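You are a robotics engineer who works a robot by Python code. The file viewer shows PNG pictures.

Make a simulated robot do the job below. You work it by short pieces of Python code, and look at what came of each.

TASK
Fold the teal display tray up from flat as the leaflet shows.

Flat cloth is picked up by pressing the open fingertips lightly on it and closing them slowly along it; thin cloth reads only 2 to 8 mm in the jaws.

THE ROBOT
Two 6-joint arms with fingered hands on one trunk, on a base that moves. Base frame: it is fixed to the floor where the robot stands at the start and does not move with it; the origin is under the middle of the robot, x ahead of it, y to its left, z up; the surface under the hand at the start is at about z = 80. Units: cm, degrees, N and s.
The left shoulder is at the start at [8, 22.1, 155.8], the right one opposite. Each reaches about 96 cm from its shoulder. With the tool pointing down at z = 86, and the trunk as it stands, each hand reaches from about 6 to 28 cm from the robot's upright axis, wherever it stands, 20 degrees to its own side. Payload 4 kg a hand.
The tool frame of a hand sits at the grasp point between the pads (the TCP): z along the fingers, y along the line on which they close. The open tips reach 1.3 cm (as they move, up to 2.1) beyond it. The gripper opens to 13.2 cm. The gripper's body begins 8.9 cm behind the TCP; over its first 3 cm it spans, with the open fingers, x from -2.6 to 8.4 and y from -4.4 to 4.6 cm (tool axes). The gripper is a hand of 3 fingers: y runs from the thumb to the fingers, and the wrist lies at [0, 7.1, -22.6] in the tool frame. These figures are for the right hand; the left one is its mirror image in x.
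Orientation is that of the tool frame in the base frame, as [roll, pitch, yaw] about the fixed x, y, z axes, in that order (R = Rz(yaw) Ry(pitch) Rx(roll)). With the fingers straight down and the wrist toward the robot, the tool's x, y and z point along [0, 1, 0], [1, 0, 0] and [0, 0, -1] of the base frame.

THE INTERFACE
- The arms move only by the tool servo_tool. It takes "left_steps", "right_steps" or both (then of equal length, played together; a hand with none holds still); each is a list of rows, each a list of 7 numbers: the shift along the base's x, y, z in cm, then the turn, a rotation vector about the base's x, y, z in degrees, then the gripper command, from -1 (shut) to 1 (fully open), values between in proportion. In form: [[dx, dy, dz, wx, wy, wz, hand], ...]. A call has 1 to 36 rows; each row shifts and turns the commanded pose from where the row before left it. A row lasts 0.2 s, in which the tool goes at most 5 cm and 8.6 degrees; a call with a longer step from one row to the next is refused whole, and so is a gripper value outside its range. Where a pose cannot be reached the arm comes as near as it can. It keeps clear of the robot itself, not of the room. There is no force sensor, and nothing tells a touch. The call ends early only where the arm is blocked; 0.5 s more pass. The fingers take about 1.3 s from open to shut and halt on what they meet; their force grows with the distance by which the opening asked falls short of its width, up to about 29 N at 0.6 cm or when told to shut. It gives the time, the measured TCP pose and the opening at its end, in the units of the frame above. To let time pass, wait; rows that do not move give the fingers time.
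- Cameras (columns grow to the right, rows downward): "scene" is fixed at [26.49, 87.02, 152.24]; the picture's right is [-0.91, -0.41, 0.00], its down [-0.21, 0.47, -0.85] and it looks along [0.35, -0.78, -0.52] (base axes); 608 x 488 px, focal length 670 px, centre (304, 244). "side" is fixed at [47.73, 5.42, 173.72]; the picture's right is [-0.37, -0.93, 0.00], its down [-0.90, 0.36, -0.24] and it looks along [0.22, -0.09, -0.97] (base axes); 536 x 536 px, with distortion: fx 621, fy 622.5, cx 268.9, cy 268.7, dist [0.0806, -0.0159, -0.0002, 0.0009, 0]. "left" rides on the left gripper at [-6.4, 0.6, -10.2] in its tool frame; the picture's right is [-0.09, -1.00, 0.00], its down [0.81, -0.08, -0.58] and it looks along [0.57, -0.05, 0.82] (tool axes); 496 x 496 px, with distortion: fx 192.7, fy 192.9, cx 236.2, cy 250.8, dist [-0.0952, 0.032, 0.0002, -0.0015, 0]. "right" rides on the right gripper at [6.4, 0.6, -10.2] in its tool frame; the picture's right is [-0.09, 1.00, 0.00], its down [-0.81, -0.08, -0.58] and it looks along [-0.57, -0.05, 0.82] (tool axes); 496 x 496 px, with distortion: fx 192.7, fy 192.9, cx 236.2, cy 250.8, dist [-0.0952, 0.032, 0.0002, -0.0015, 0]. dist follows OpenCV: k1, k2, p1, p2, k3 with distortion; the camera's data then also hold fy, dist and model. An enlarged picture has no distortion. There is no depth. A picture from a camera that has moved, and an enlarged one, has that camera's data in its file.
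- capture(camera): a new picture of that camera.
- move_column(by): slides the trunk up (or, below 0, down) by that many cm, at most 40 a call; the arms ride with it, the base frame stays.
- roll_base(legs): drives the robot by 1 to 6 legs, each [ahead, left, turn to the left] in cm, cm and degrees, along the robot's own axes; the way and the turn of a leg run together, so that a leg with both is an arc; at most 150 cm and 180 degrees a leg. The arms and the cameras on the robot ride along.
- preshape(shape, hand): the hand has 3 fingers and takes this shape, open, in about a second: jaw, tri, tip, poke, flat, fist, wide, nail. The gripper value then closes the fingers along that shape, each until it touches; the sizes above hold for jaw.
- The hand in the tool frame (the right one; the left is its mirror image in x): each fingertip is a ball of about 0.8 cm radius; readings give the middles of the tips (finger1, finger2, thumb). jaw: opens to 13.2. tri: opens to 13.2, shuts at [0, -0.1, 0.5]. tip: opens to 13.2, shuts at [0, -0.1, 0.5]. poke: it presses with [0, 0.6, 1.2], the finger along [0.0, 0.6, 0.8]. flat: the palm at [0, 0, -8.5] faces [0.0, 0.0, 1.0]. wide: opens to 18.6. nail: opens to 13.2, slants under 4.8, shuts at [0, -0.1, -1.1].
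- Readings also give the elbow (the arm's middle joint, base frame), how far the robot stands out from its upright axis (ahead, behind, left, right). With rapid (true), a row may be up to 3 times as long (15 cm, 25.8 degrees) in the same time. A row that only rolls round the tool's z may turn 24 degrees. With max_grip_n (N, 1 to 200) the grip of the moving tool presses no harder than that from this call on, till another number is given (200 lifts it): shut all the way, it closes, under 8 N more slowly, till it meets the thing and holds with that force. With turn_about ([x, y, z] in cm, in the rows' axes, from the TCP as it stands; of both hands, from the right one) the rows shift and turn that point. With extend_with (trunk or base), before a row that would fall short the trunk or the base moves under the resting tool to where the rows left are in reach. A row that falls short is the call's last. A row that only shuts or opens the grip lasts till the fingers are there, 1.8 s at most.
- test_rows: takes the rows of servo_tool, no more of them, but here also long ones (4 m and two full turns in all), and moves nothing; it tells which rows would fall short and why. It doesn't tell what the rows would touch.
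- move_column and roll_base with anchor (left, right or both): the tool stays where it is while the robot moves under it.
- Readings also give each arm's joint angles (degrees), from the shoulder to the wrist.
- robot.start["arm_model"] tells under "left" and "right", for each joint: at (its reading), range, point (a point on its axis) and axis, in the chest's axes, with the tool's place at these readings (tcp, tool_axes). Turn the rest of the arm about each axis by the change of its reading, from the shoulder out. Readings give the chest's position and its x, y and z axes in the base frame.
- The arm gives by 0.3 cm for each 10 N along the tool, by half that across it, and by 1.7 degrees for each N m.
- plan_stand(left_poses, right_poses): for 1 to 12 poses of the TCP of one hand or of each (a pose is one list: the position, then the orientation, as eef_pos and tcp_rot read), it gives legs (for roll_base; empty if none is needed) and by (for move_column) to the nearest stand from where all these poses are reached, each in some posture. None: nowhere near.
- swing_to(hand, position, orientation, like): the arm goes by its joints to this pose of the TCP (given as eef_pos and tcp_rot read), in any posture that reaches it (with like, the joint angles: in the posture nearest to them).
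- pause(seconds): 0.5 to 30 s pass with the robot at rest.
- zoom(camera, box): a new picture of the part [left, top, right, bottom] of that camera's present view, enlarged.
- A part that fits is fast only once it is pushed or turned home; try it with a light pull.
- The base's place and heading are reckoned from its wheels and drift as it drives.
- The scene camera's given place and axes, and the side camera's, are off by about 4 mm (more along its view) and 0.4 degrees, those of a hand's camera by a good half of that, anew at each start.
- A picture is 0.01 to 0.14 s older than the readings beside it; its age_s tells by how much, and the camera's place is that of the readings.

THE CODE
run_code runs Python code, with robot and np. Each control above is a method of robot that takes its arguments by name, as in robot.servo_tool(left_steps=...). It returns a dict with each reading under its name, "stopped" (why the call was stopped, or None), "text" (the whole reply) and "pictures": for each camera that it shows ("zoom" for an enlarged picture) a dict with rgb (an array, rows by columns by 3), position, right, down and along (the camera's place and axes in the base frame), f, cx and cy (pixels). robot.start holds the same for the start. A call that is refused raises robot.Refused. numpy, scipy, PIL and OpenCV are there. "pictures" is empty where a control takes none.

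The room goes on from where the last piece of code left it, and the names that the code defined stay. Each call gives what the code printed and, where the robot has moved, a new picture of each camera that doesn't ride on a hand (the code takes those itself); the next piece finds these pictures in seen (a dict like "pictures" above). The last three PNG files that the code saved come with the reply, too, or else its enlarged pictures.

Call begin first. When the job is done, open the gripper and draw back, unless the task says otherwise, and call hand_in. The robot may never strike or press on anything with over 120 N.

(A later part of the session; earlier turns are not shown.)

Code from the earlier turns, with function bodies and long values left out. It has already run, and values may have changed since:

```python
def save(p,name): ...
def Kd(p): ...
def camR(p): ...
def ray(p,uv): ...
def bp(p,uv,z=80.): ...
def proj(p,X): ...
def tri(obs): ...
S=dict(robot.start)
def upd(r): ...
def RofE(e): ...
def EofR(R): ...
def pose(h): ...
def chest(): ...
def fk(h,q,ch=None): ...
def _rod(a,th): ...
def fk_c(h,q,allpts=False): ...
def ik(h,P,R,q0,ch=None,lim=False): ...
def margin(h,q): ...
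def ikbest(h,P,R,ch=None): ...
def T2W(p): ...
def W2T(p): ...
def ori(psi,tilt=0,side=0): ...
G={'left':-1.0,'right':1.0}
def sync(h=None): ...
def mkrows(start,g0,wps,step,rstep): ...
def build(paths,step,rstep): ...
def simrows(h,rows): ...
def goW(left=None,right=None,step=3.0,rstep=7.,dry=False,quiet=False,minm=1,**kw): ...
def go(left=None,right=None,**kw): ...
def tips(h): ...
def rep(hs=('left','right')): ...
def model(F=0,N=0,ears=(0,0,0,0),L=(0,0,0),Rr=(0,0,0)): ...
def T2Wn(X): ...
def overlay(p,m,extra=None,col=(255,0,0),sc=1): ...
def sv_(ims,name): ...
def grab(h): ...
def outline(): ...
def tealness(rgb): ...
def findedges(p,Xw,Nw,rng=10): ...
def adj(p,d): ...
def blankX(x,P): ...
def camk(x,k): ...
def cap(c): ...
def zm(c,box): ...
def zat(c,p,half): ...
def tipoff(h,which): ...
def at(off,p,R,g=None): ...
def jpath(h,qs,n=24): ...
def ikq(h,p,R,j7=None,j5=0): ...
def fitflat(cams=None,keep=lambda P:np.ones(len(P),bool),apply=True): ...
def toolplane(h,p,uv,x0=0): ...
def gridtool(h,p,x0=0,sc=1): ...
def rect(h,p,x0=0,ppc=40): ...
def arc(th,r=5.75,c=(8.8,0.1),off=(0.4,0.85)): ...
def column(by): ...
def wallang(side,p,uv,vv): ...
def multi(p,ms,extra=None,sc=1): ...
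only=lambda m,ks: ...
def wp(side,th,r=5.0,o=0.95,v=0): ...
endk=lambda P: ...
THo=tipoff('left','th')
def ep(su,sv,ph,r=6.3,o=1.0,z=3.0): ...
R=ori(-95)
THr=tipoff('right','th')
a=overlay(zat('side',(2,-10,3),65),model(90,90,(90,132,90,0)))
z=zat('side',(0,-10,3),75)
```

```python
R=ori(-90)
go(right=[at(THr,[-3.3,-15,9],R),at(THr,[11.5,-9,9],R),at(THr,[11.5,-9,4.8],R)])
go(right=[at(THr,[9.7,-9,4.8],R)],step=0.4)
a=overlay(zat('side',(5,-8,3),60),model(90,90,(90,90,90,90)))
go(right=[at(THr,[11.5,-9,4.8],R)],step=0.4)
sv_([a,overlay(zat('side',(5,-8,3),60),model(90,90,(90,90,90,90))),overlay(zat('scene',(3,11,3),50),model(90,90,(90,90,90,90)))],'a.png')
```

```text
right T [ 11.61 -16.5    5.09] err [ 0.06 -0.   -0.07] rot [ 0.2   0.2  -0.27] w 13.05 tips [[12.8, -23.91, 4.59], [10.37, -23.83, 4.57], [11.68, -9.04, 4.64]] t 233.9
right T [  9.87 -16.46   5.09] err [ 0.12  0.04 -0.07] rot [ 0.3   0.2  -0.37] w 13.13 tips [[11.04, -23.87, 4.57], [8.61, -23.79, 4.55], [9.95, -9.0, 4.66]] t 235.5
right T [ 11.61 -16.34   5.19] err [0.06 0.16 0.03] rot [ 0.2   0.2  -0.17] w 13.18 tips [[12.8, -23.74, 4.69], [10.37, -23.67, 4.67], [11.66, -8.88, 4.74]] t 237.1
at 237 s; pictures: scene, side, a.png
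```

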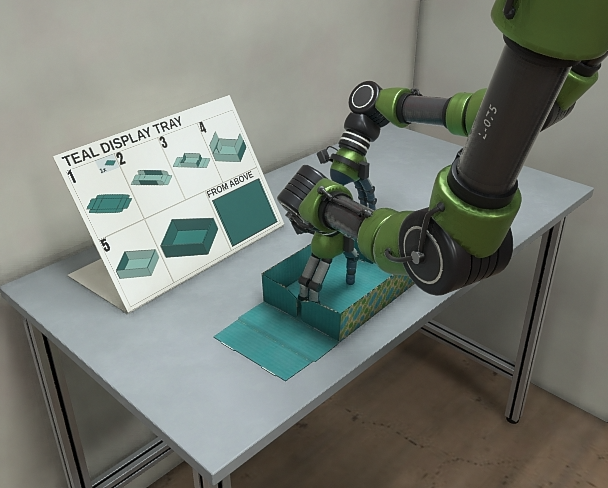

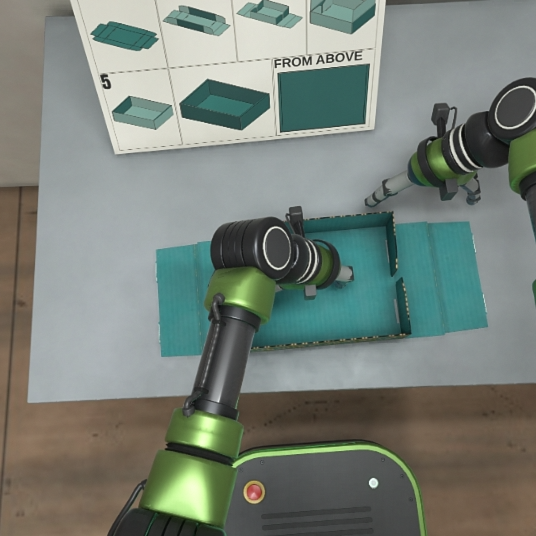

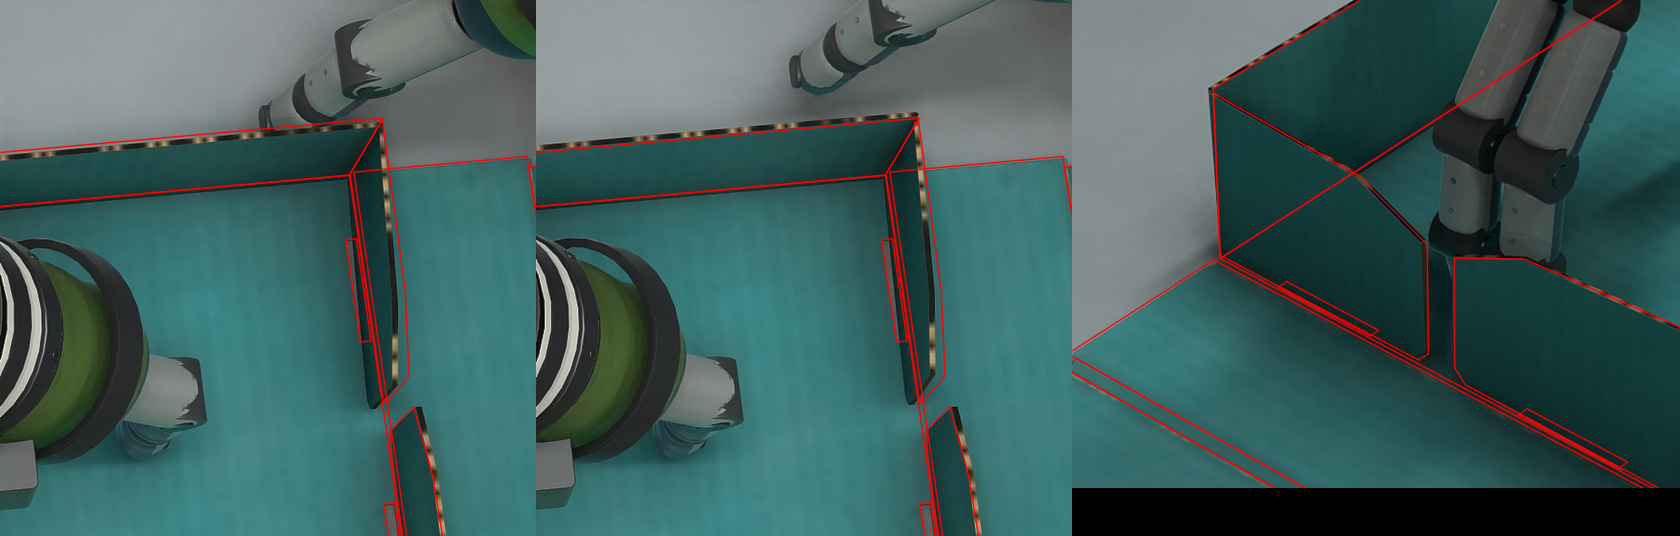

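```python
go(right=[at(THr,[11.5,-9,9.5],R),([0,-27,10],ori(-90))])
upd(robot.preshape(shape='nail',hand='right')); G['right']=1.0
go(right=[(None,None,-0.3)]*9); print(S['right_fingertips'])
FOr=tipoff('right','f'); Rn=ori(-90,-14)
go(right=[at(FOr,[0,-26.2,5],Rn),at(FOr,[0,-26.2,1.6],Rn)],step=2)
for z in (1.2,1.0,0.8):
    go(right=[at(FOr,[0,-26.2,z],Rn)],step=0.5)
sv_([overlay(zat('right',(0,-25,0.5),80),model(90,90,(90,92,90,90))),zat('side',(0,-24,1),40)],'a.png')
```

```text
right T [ -0.07 -26.9   10.06] err [-0.07  0.1   0.06] rot [ 0.3   0.2  -0.17] w 13.18 tips [[1.12, -34.3, 9.54], [-1.31, -34.23, 9.52], [-0.02, -19.44, 9.63]] t 239.8
right T [ -0.07 -26.88  10.07] err [-0.07  0.12  0.07] rot [ 0.3   0.2  -0.17] w 4.56 tips [[1.06, -30.03, 11.06], [-1.27, -29.96, 11.15], [-0.08, -23.64, 11.3]] t 244.7
[[1.14, 3.15, -1.01], [-1.19, 3.08, -1.1], [-0.02, -3.24, -1.22]]
right T [  0.23 -22.72   1.29] err [ 0.21  0.2  -0.04] rot [-0.1   0.3  -0.17] w 4.59 tips [[1.36, -26.03, 1.5], [-0.96, -25.97, 1.62], [0.23, -19.87, 3.25]] t 246.5
right T [  0.15 -22.82   0.95] err [0.12 0.1  0.02] rot [-0.1   0.2  -0.07] w 4.59 tips [[1.28, -26.12, 1.17], [-1.05, -26.07, 1.28], [0.14, -19.97, 2.91]] t 247.1
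right T [  0.08 -22.89   0.74] err [0.06 0.03 0.01] rot [-0.1   0.2  -0.07] w 4.59 tips [[1.22, -26.19, 0.96], [-1.11, -26.14, 1.07], [0.08, -20.04, 2.7]] t 247.6
right T [  0.23 -22.82   0.35] err [ 0.21  0.1  -0.18] rot [-0.1   0.2  -0.07] w 4.6 tips [[1.45, -26.06, 0.71], [-0.96, -26.07, 0.68], [0.22, -19.97, 2.31]] t 248.3
at 248 s; pictures: scene, side, a.png
```

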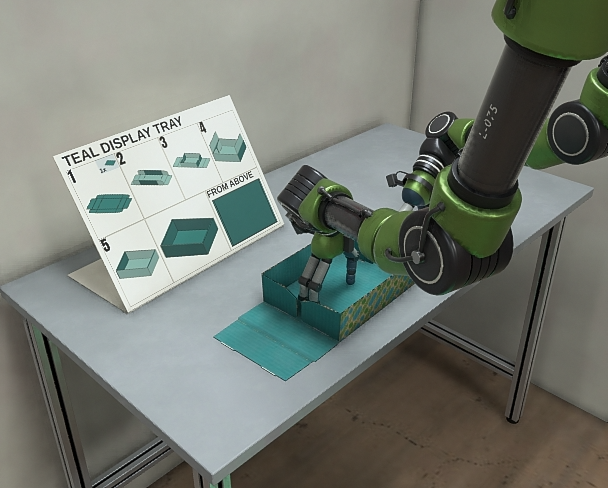

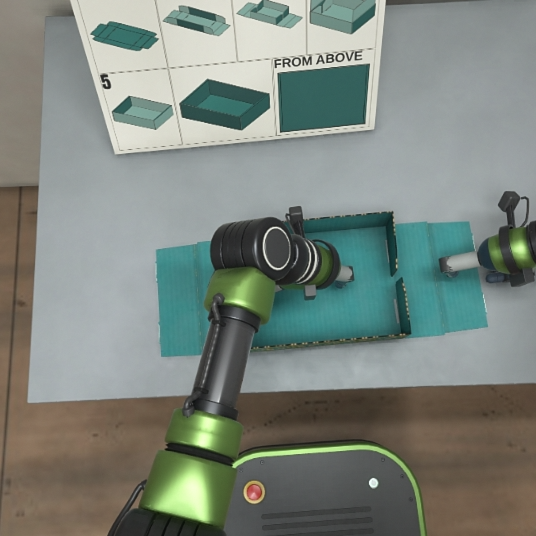

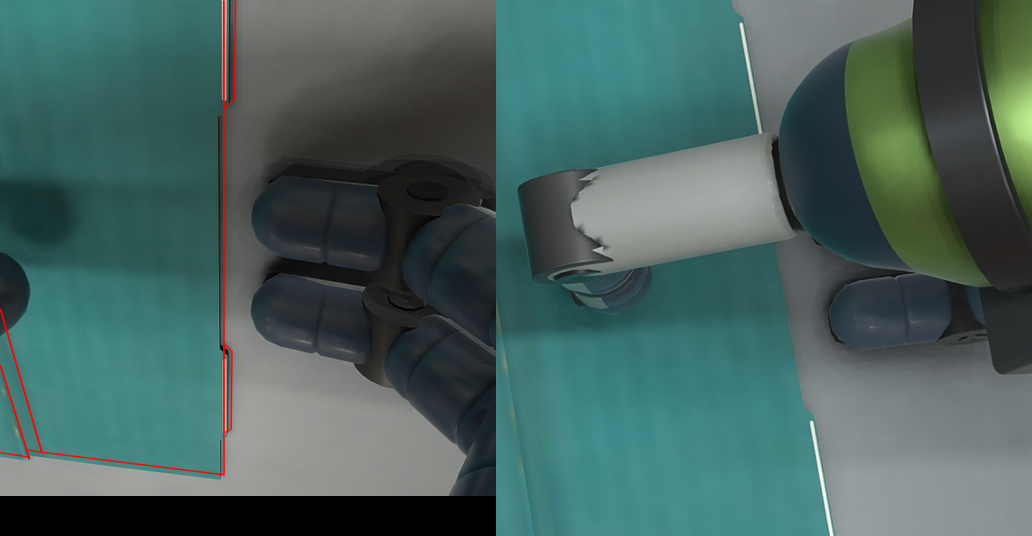

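```python
for z in (0.7,0.55):
    go(right=[at(FOr,[0,-26.2,z],Rn)],step=0.5); print(S['right_fingertips'],S['right_joint angles'])
sv_([zat('right',(0,-26,0.5),60),zat('scene',(0,-26,1),25)],'a.png')
```

```text
right T [  0.23 -22.83   0.3 ] err [ 0.21  0.09 -0.13] rot [-0.2   0.2  -0.07] w 4.66 tips [[1.45, -26.07, 0.67], [-0.96, -26.08, 0.63], [0.22, -19.97, 2.25]] t 248.8
[[1.22, 3.06, -1.14], [-1.19, 3.08, -1.1], [-0.02, -3.24, -1.22]] [17.4, 12.4, 0.0, 63.1, 50.3, -95.9, 67.4]
right T [  0.18 -22.86   0.29] err [0.16 0.06 0.01] rot [-0.2   0.2  -0.07] w 4.65 tips [[1.38, -26.04, 0.71], [-1.04, -26.04, 0.61], [0.17, -20.01, 2.24]] t 249.3
[[1.2, 2.98, -1.17], [-1.22, 3.01, -1.07], [-0.02, -3.24, -1.22]] [17.4, 12.5, 0.0, 62.9, 50.2, -95.7, 67.3]
at 249 s; pictures: scene, side, a.png
```

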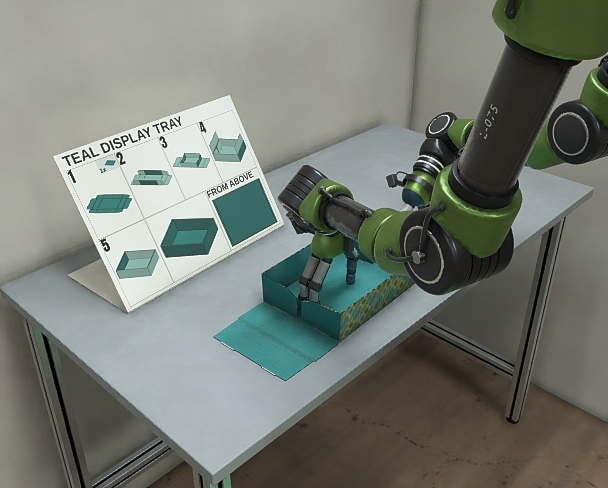

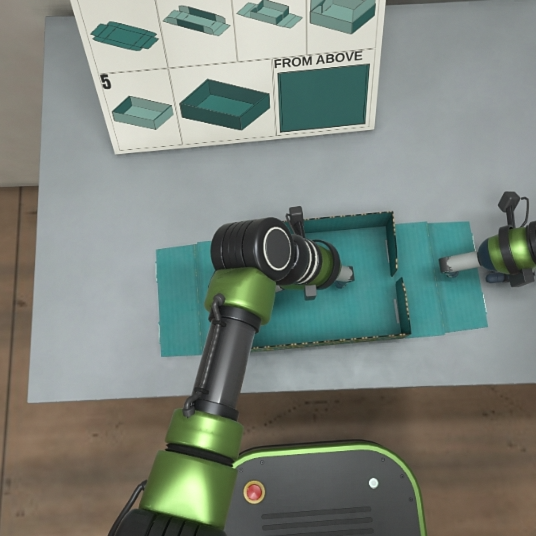

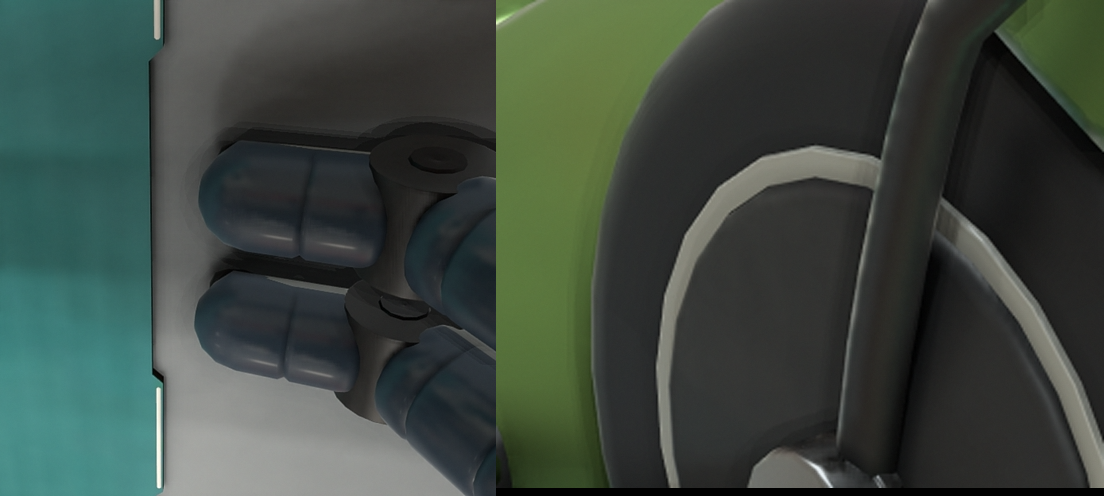

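```python
def narc(sv,b,r,z0):
    t=np.radians(b); return [0,sv*(18.3+r*np.cos(t)+0.45),z0+r*np.sin(t)]
go(right=[at(FOr,[0,-25.2,0.55],Rn),at(FOr,[0,-24.6,0.55],Rn)],step=0.3)
ims=[zat('right',(0,-24,0.5),110)]
for b in (4,9,15):
    go(right=[at(FOr,narc(-1,b,5.85,0.65),Rn)],step=0.3)
    ims.append(zat('right',(0,-24,1),110))
sv_(ims,'a.png')
```

```text
right T [  0.16 -21.48   0.55] err [ 0.14 -0.16  0.27] rot [-0.6   0.1  -0.17] w 4.79 tips [[1.3, -25.01, 0.67], [-1.06, -24.94, 0.73], [0.15, -18.61, 2.48]] t 251.1
right T [  0.22 -21.53   0.82] err [ 0.19 -0.22  0.03] rot [-0.4   0.2  -0.17] w 4.79 tips [[1.36, -25.06, 0.93], [-1.0, -24.98, 0.99], [0.21, -18.67, 2.76]] t 252.1
right T [  0.11 -21.38   1.33] err [ 0.09 -0.13  0.03] rot [-0.2   0.2  -0.07] w 4.71 tips [[1.31, -24.68, 1.73], [-1.1, -24.66, 1.72], [0.1, -18.53, 3.28]] t 253.1
right T [  0.2  -21.33   1.87] err [ 0.17 -0.2  -0.03] rot [-0.2   0.2  -0.17] w 4.51 tips [[1.39, -24.56, 2.19], [-1.05, -24.54, 2.21], [0.19, -18.47, 3.82]] t 254.2
at 254 s; pictures: scene, side, a.png
```

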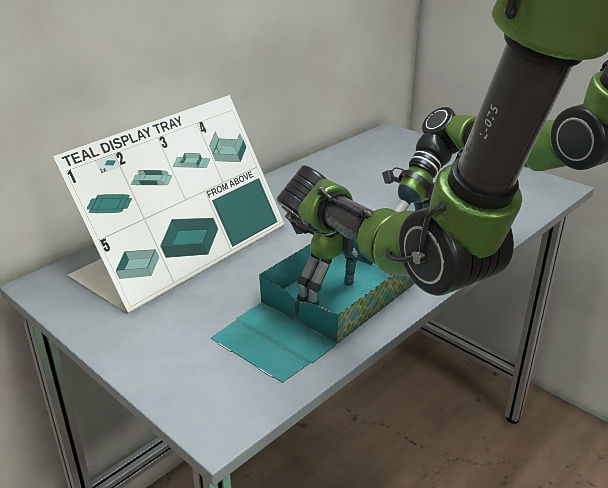

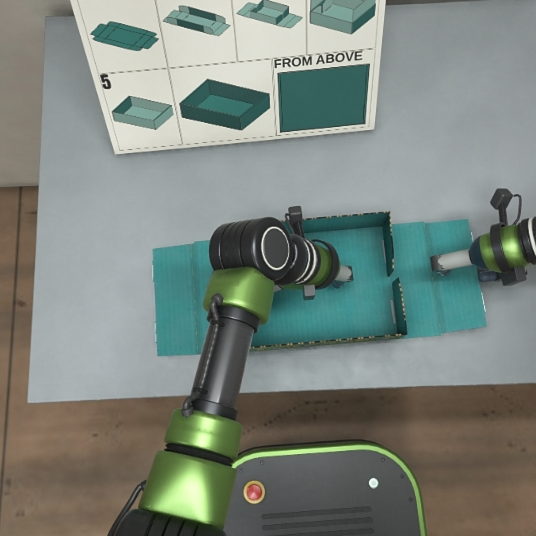

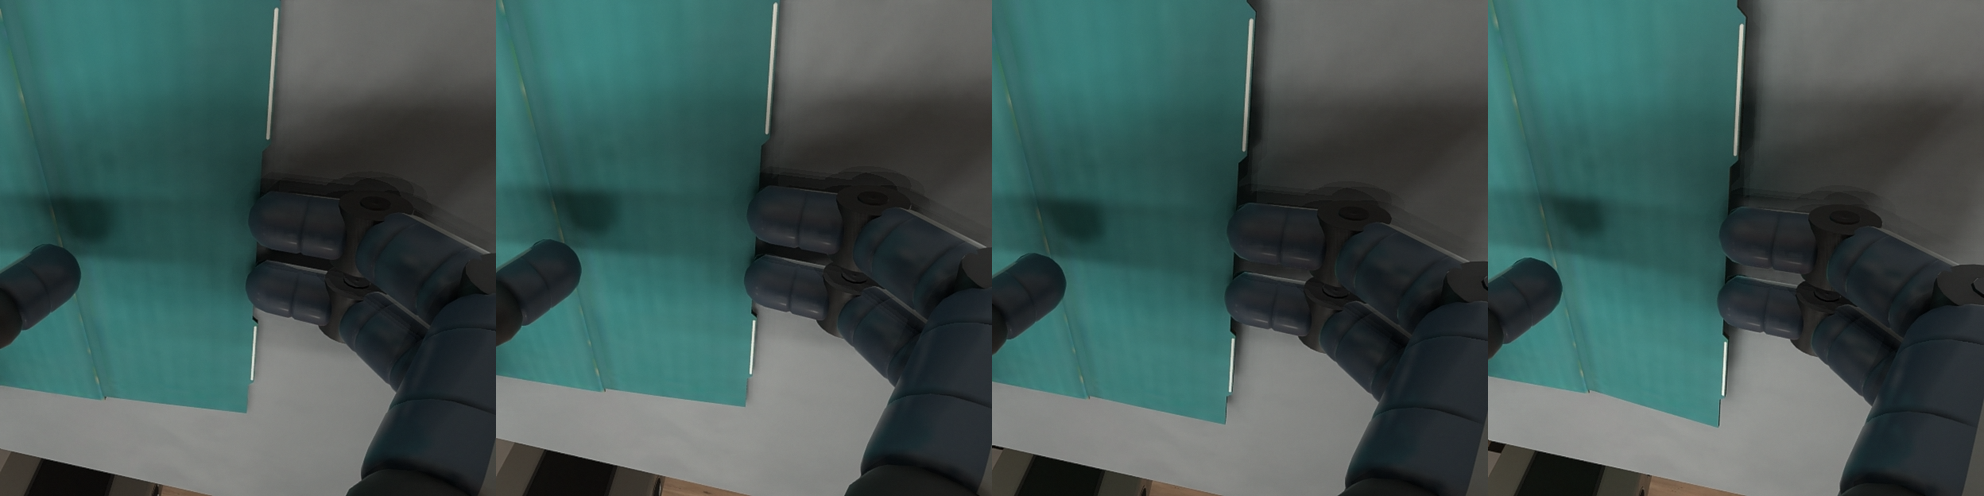

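```python
endL=lambda P:(np.abs(P[:,0])<8.7)&(P[:,1]>20.3)
c=fitflat(keep=endL); rep()
M=lambda **k: model(90,90,(90,92,90,90),**k)
sv_([overlay(c[0],M(Rr=(0,7,7))),overlay(cap('right'),M(Rr=(0,7,7)),sc=2)],'a.png')
```

```text
fit n [30, 30] rms 0.14 shift [0.06 0.55 0.  ] rot -0.29
left T [0.45 2.2  1.55] err [ 0.57 -0.06  0.45] rot [ 0.1  -0.5   0.02] w 9.43 tips [[1.66, 7.91, 1.1], [-0.69, 7.97, 1.01], [0.46, -3.28, 1.13]] t 254.2
right T [  0.25 -21.87   1.87] err [ 0.18 -0.2  -0.03] rot [-0.2   0.2  -0.17] w 4.51 tips [[1.45, -25.1, 2.19], [-0.99, -25.09, 2.21], [0.23, -19.02, 3.82]] t 254.2
at 254 s; pictures: a.png
```

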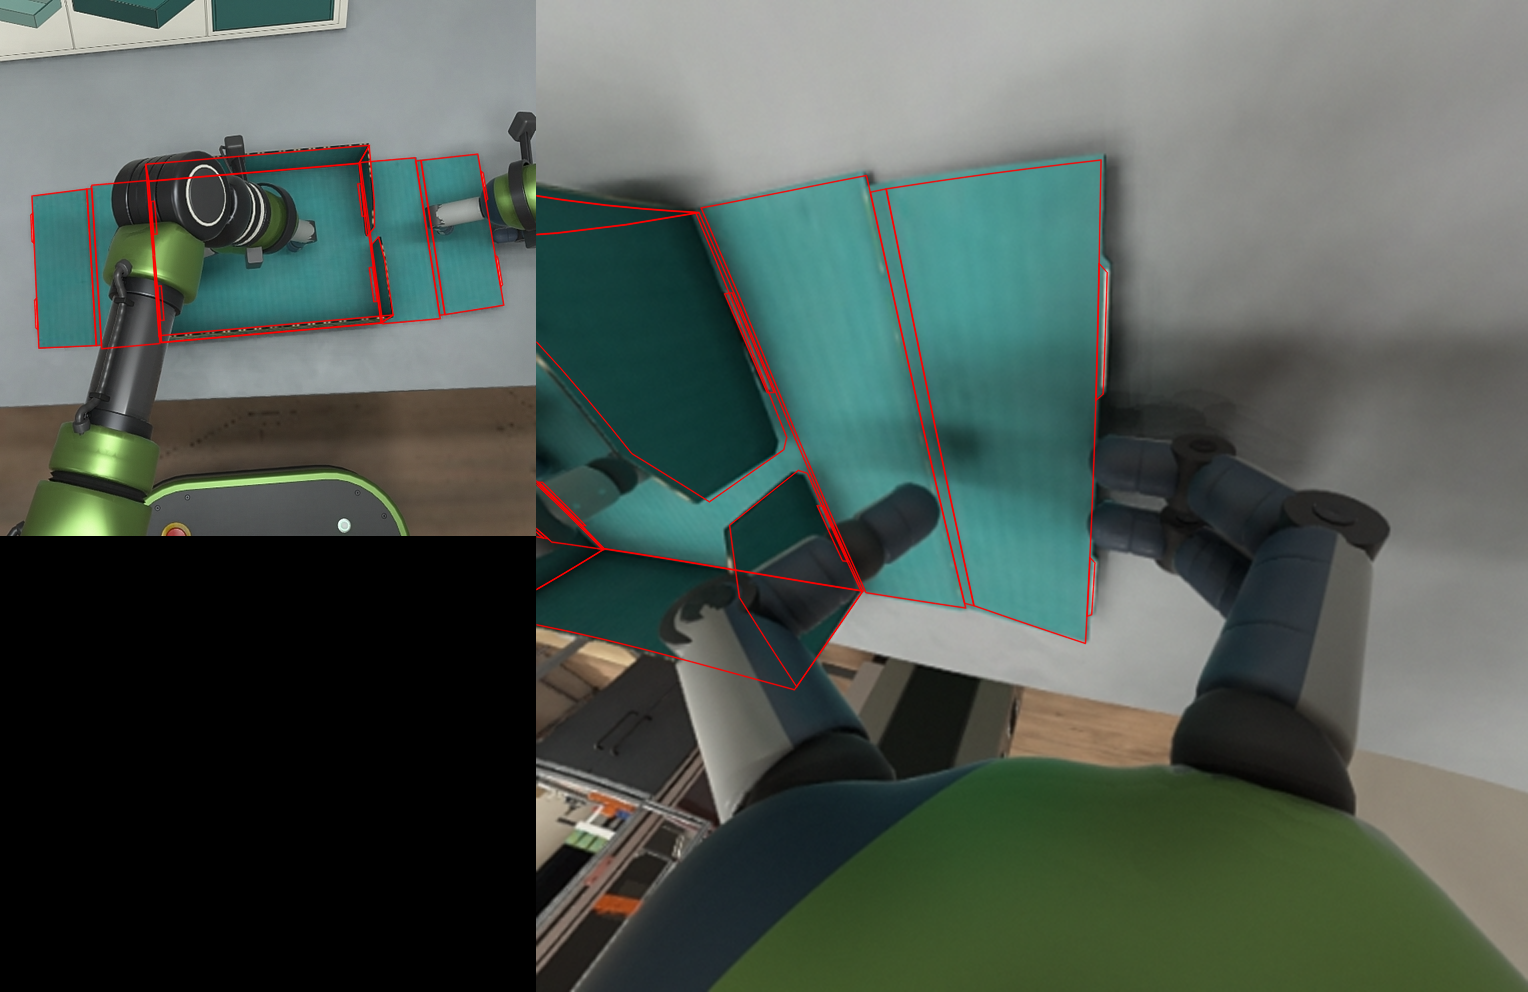

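```python
def narc(sv,b,r,z0,off=0.7):
    t=np.radians(b); return [0,sv*(18.3+r*np.cos(t)+off),z0+r*np.sin(t)]
ims=[]
for bs in ((18,22,26),(31,36,41),(46,51,56),(61,66)):
    go(right=[at(FOr,narc(-1,b,6.0,0.65),Rn) for b in bs],step=0.4)
    ims.append(zat('right',(0,-21,2),170))
sv_(ims,'a.png')
```

```text
right T [  0.25 -21.17   2.94] err [ 0.22 -0.06 -0.07] rot [-0.2  -0.1   0.12] w 4.71 tips [[1.42, -24.6, 3.14], [-0.92, -24.48, 3.29], [0.22, -18.32, 4.89]] t 255.9
right T [  0.14 -20.38   4.39] err [ 0.11 -0.13  0.07] rot [-0.3   0.1   0.12] w 4.66 tips [[1.36, -23.72, 4.69], [-1.03, -23.69, 4.75], [0.11, -17.52, 6.34]] t 257.5
right T [  0.27 -19.1    5.6 ] err [ 0.25 -0.02  0.24] rot [-0.4   0.1   0.12] w 4.61 tips [[1.51, -22.28, 5.97], [-0.86, -22.26, 6.0], [0.25, -16.24, 7.54]] t 259.3
right T [  0.23 -18.21   6.12] err [ 0.2  -0.05  0.26] rot [-0.4   0.1   0.12] w 4.59 tips [[1.45, -21.47, 6.43], [-0.95, -21.5, 6.48], [0.21, -15.35, 8.06]] t 260.6
at 261 s; pictures: scene, side, a.png
```

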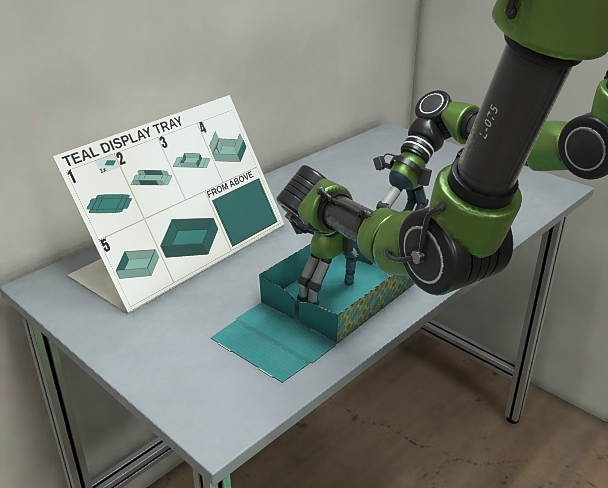

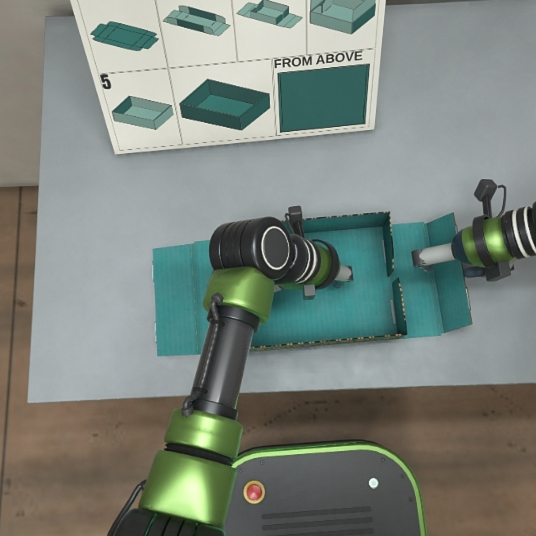

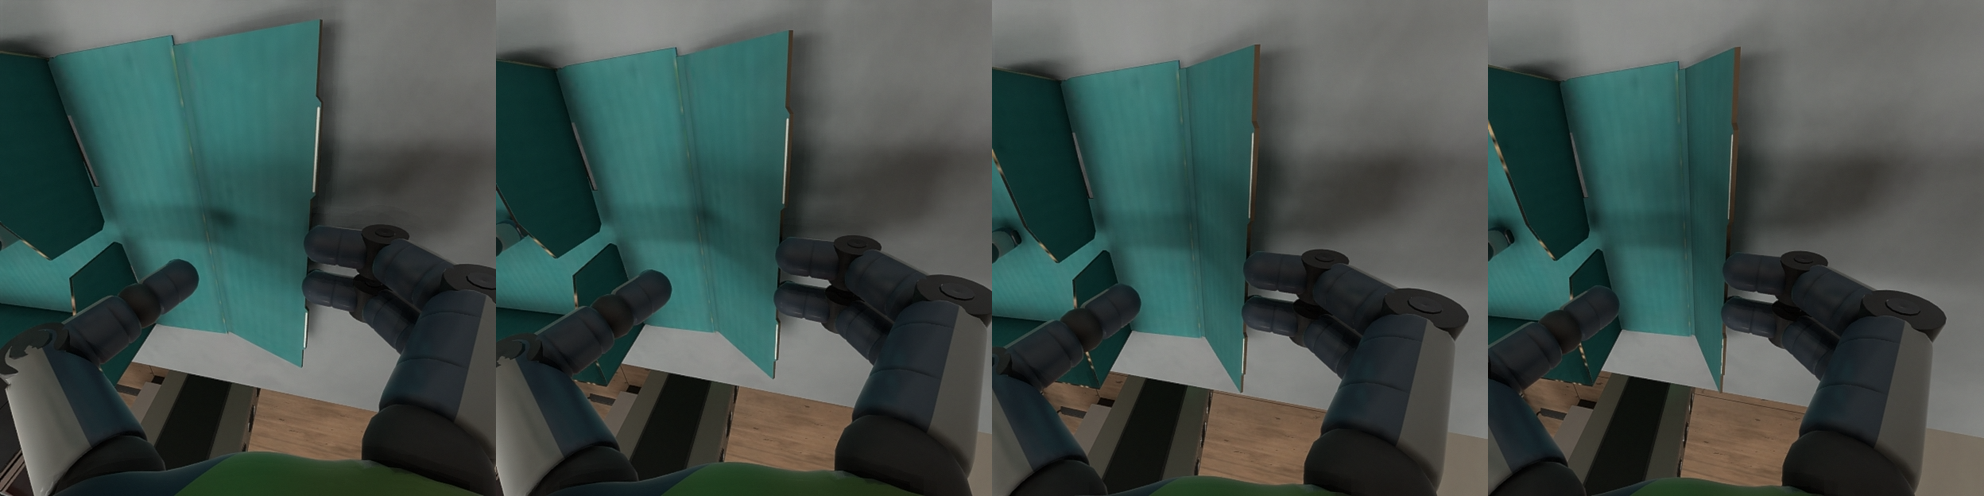

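```python
go(right=[at(FOr,[0,-23.2,5.6],Rn),at(FOr,[0,-27,4.5],Rn)],step=0.7)
p=cap('right')
sv_([multi(p,[only(M(Rr=(0,t/2,t/2)),['R2']) for t in (15,25,35)]),p,zat('side',(0,-18,2),75)],'a.png')
```

```text
right T [  0.07 -23.62   4.14] err [ 0.04  0.11 -0.09] rot [-0.    0.3   0.22] w 4.65 tips [[1.29, -26.87, 4.42], [-1.11, -26.91, 4.48], [0.05, -20.77, 6.1]] t 262.8
at 263 s; pictures: scene, side, a.png
```

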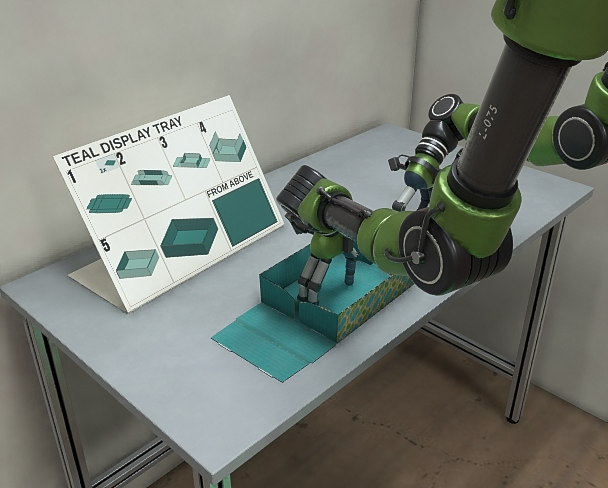

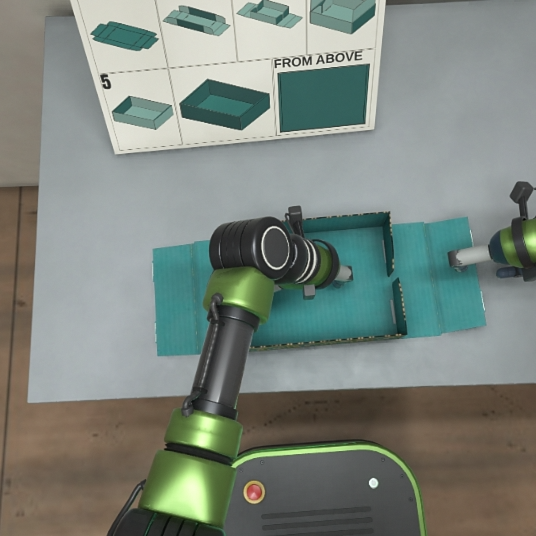

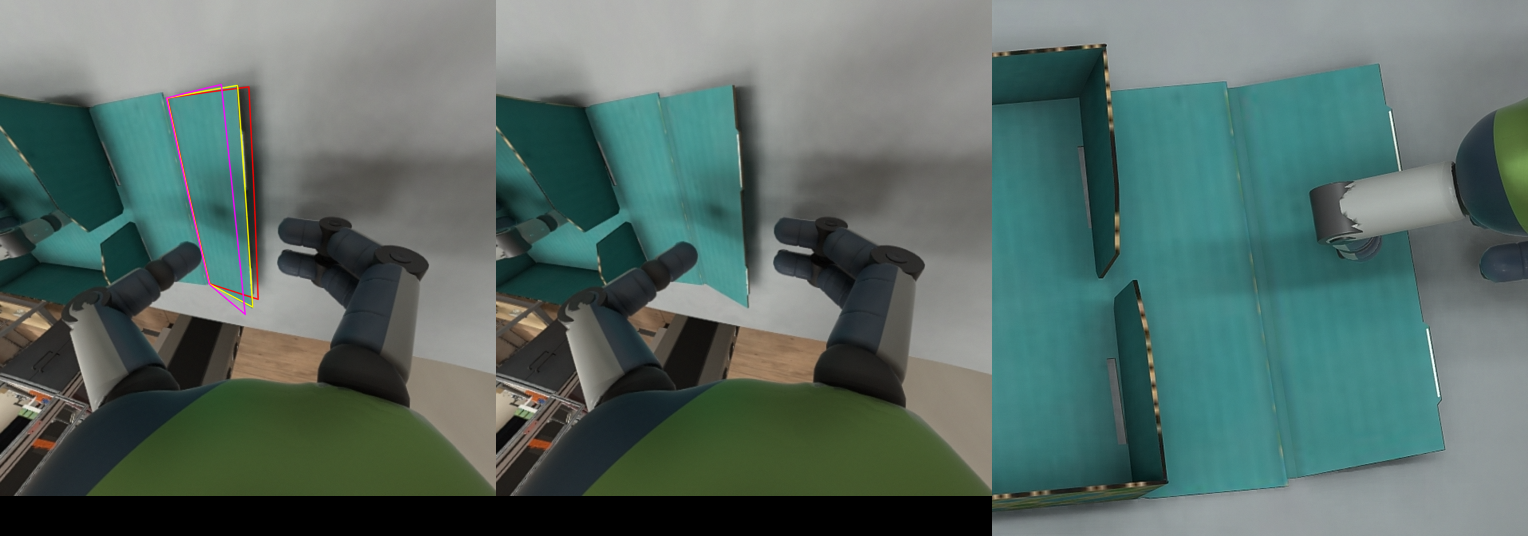

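```python
go(left=[([0,2.8,3],ori(90))]); go(left=[([0,2.8,3],None,-0.25)]*8); go(left=[([0,3.8,2.2],None)]); go(left=[([0,3.8,1.05],None)],step=0.5)
fitflat(keep=endL)
def pol(sv,rho,a,u=0):
    t=np.radians(a); return [u,sv*(11.85+rho*np.cos(t)),rho*np.sin(t)]
go(right=[at(FOr,[0,-26.5,1.0],Rn),at(FOr,[0,-22.6,0.95],Rn)],step=0.8)
ims=[cap('right')]
for seg in ([(10.6,10),(10.4,16),(10.2,24),(10.0,32)],[(9.9,40),(9.8,48),(9.7,56),(9.6,64)]):
    go(right=[at(FOr,pol(-1,*s),Rn) for s in seg],step=0.8); ims.append(cap('right'))
sv_(ims,'a.png')
```

```text
left T [0.17 2.78 2.91] err [ 0.17 -0.02 -0.09] rot [ 0.1  -0.2   0.02] w 9.84 tips [[1.4, 8.48, 2.45], [-1.01, 8.4, 2.42], [0.16, -3.02, 2.49]] t 263.5
left T [0.25 2.83 2.8 ] err [ 0.25  0.03 -0.2 ] rot [ 0.1  -0.2  -0.28] w 5.0 tips [[1.45, 6.04, 2.34], [-0.96, 6.2, 2.31], [0.23, -0.59, 2.35]] t 266.0
left T [0.29 3.86 1.95] err [ 0.29  0.06 -0.25] rot [ 0.1  -0.2  -0.28] w 5.0 tips [[1.48, 7.07, 1.49], [-0.93, 7.23, 1.46], [0.26, 0.45, 1.5]] t 266.7
left T [0.19 3.69 1.63] err [ 0.19 -0.11  0.58] rot [-0.   -0.2  -0.28] w 5.05 tips [[1.39, 6.89, 1.16], [-1.03, 7.14, 1.08], [0.17, 0.27, 1.19]] t 267.8
fit n [30, 30] rms 0.13 shift [-0.01 -0.    0.  ] rot -0.02
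right T [  0.26 -19.11   0.68] err [ 0.24  0.21 -0.  ] rot [-0.    0.2   0.24] w 4.65 tips [[1.49, -22.37, 0.96], [-0.91, -22.41, 1.02], [0.24, -16.27, 2.64]] t 271.1
right T [  0.11 -17.06   5.06] err [ 0.08 -0.01  0.03] rot [-0.    0.2   0.24] w 4.66 tips [[1.33, -20.31, 5.34], [-1.07, -20.36, 5.4], [0.08, -14.21, 7.02]] t 273.2
right T [ -0.03 -12.58   8.37] err [-0.06  0.2   0.01] rot [-0.1   0.2   0.24] w 4.6 tips [[1.19, -15.84, 8.66], [-1.21, -15.88, 8.71], [-0.06, -9.73, 10.33]] t 275.4
at 275 s; pictures: scene, side, a.png
```

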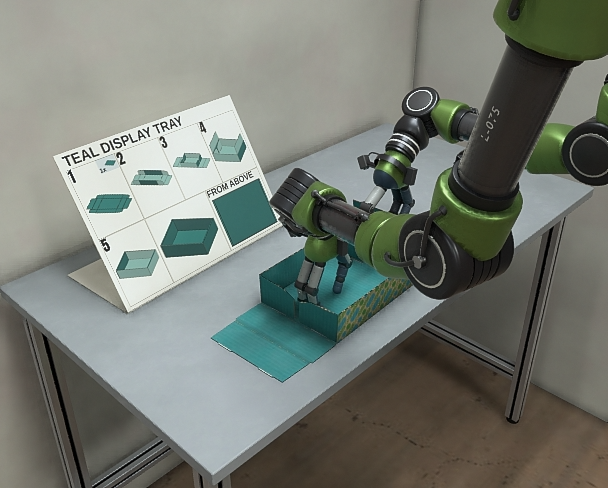

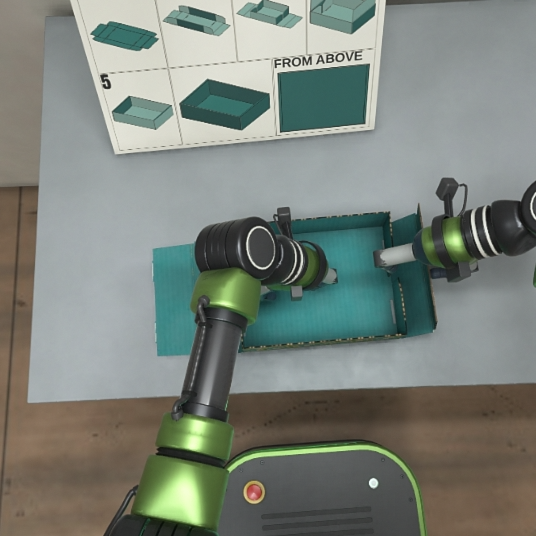

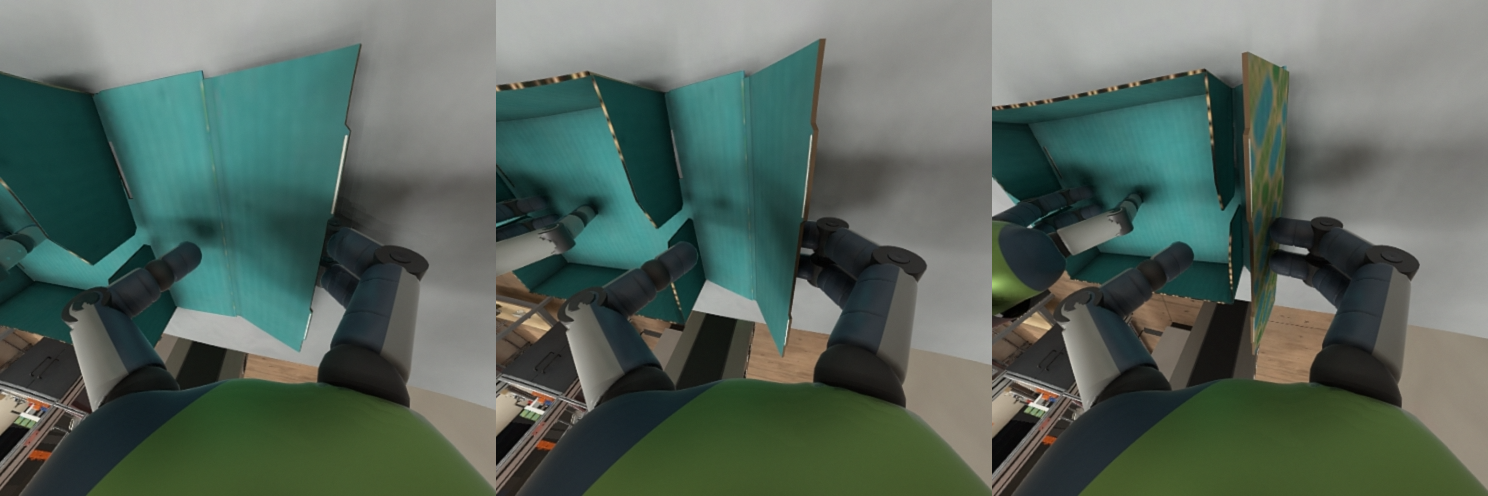

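```python
go(right=[at(FOr,pol(-1,*s),Rn) for s in [(9.55,72),(9.5,80),(9.5,88)]],step=0.8)
p=cap('right')
sv_([overlay(p,only(M(Rr=(69,33,33)),['R0','R1','R2']),sc=2),zat('side',(0,-10,5),75)],'a.png')
```

```text
right T [ 0.15 -8.95  9.24] err [ 0.12 -0.05  0.01] rot [-0.1   0.2   0.14] w 4.65 tips [[1.32, -12.11, 9.49], [-1.12, -12.28, 9.5], [0.13, -6.1, 11.2]] t 277.2
at 277 s; pictures: scene, side, a.png
```

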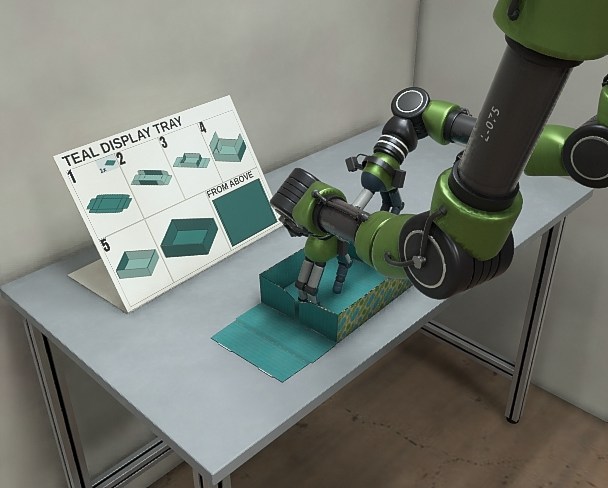

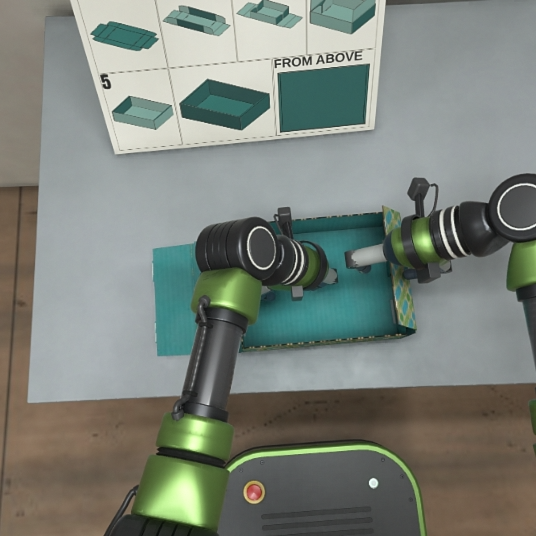

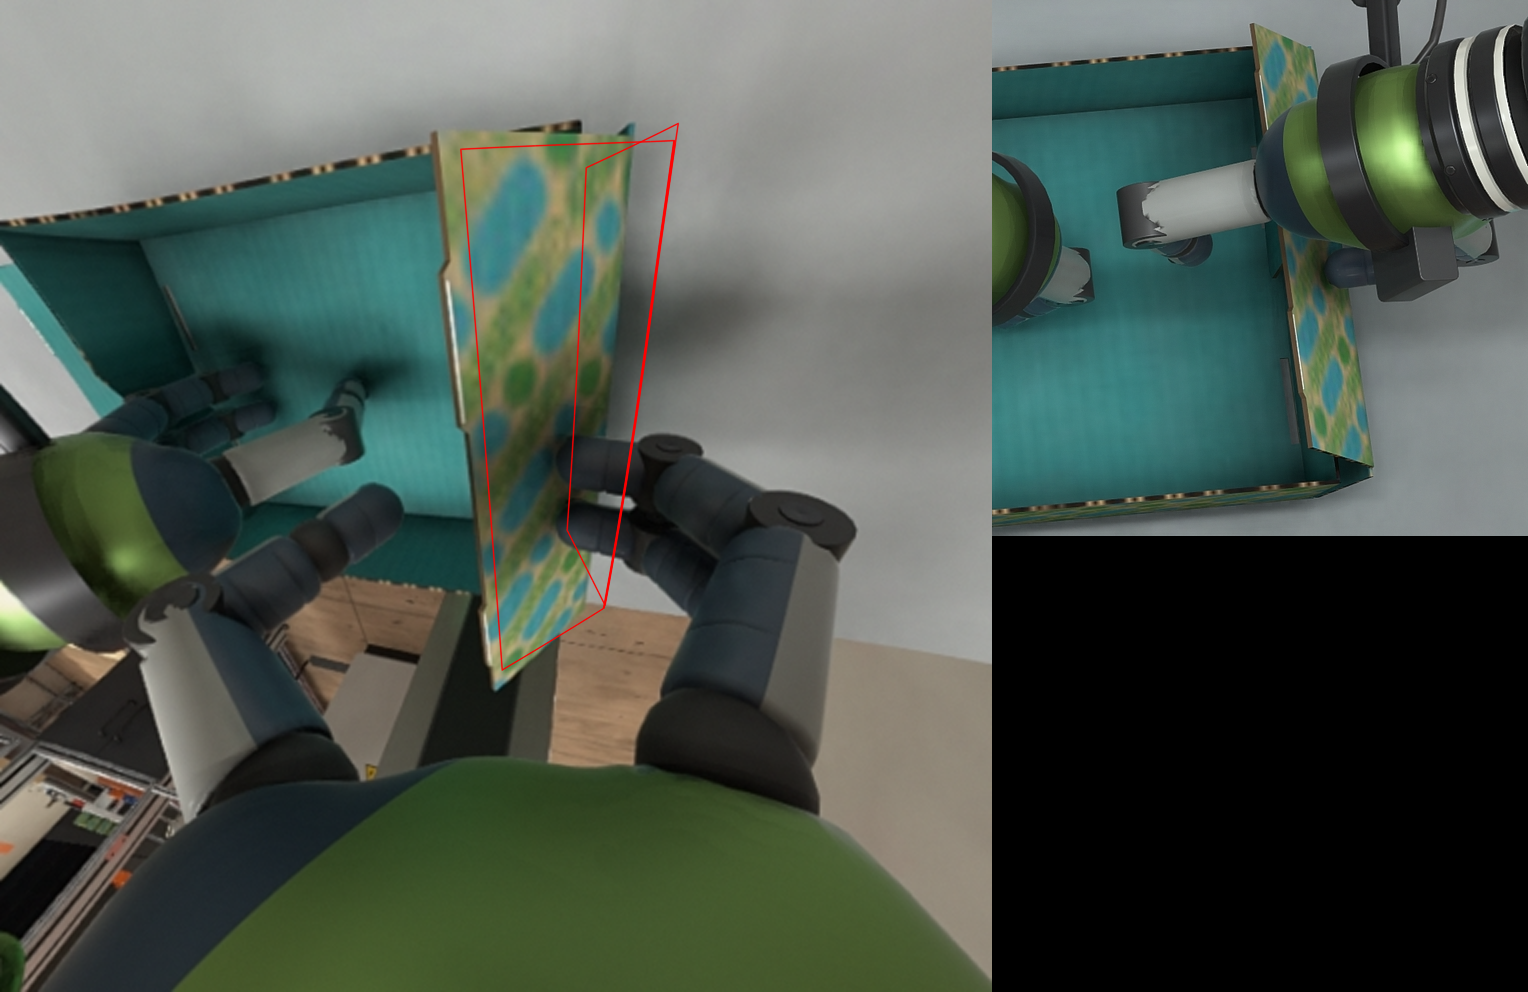

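```python
go(right=[at(FOr,pol(-1,9.5,94),ori(-90,-20)),at(FOr,pol(-1,9.45,99),ori(-90,-25)),at(FOr,pol(-1,9.4,103),ori(-90,-25))],step=0.6,rstep=4)
a=[cap('right'),zat('side',(0,-10,5),75)]
go(right=[at(FOr,pol(-1,9.5,a_),ori(-90,t)) for a_,t in((95,-22),(85,-18),(75,-14),(65,-14),(55,-14))],step=1)
p=cap('right')
sv_(a+[multi(p,[only(M(Rr=(t,15,15)),['R0','R2']) for t in (45,55)])],'a.png')
```

```text
right T [ 0.12 -6.56  9.5 ] err [ 0.09 -0.09 -0.02] rot [-0.    0.5   0.34] w 4.66 tips [[1.36, -9.85, 9.2], [-1.02, -9.83, 9.21], [0.11, -4.14, 11.97]] t 279.0
right T [  0.16 -14.06   7.46] err [ 0.13 -0.04 -0.06] rot [0.4  0.2  0.24] w 4.69 tips [[1.39, -17.35, 7.77], [-0.99, -17.33, 7.77], [0.13, -11.23, 9.44]] t 281.5
at 282 s; pictures: scene, side, a.png
```

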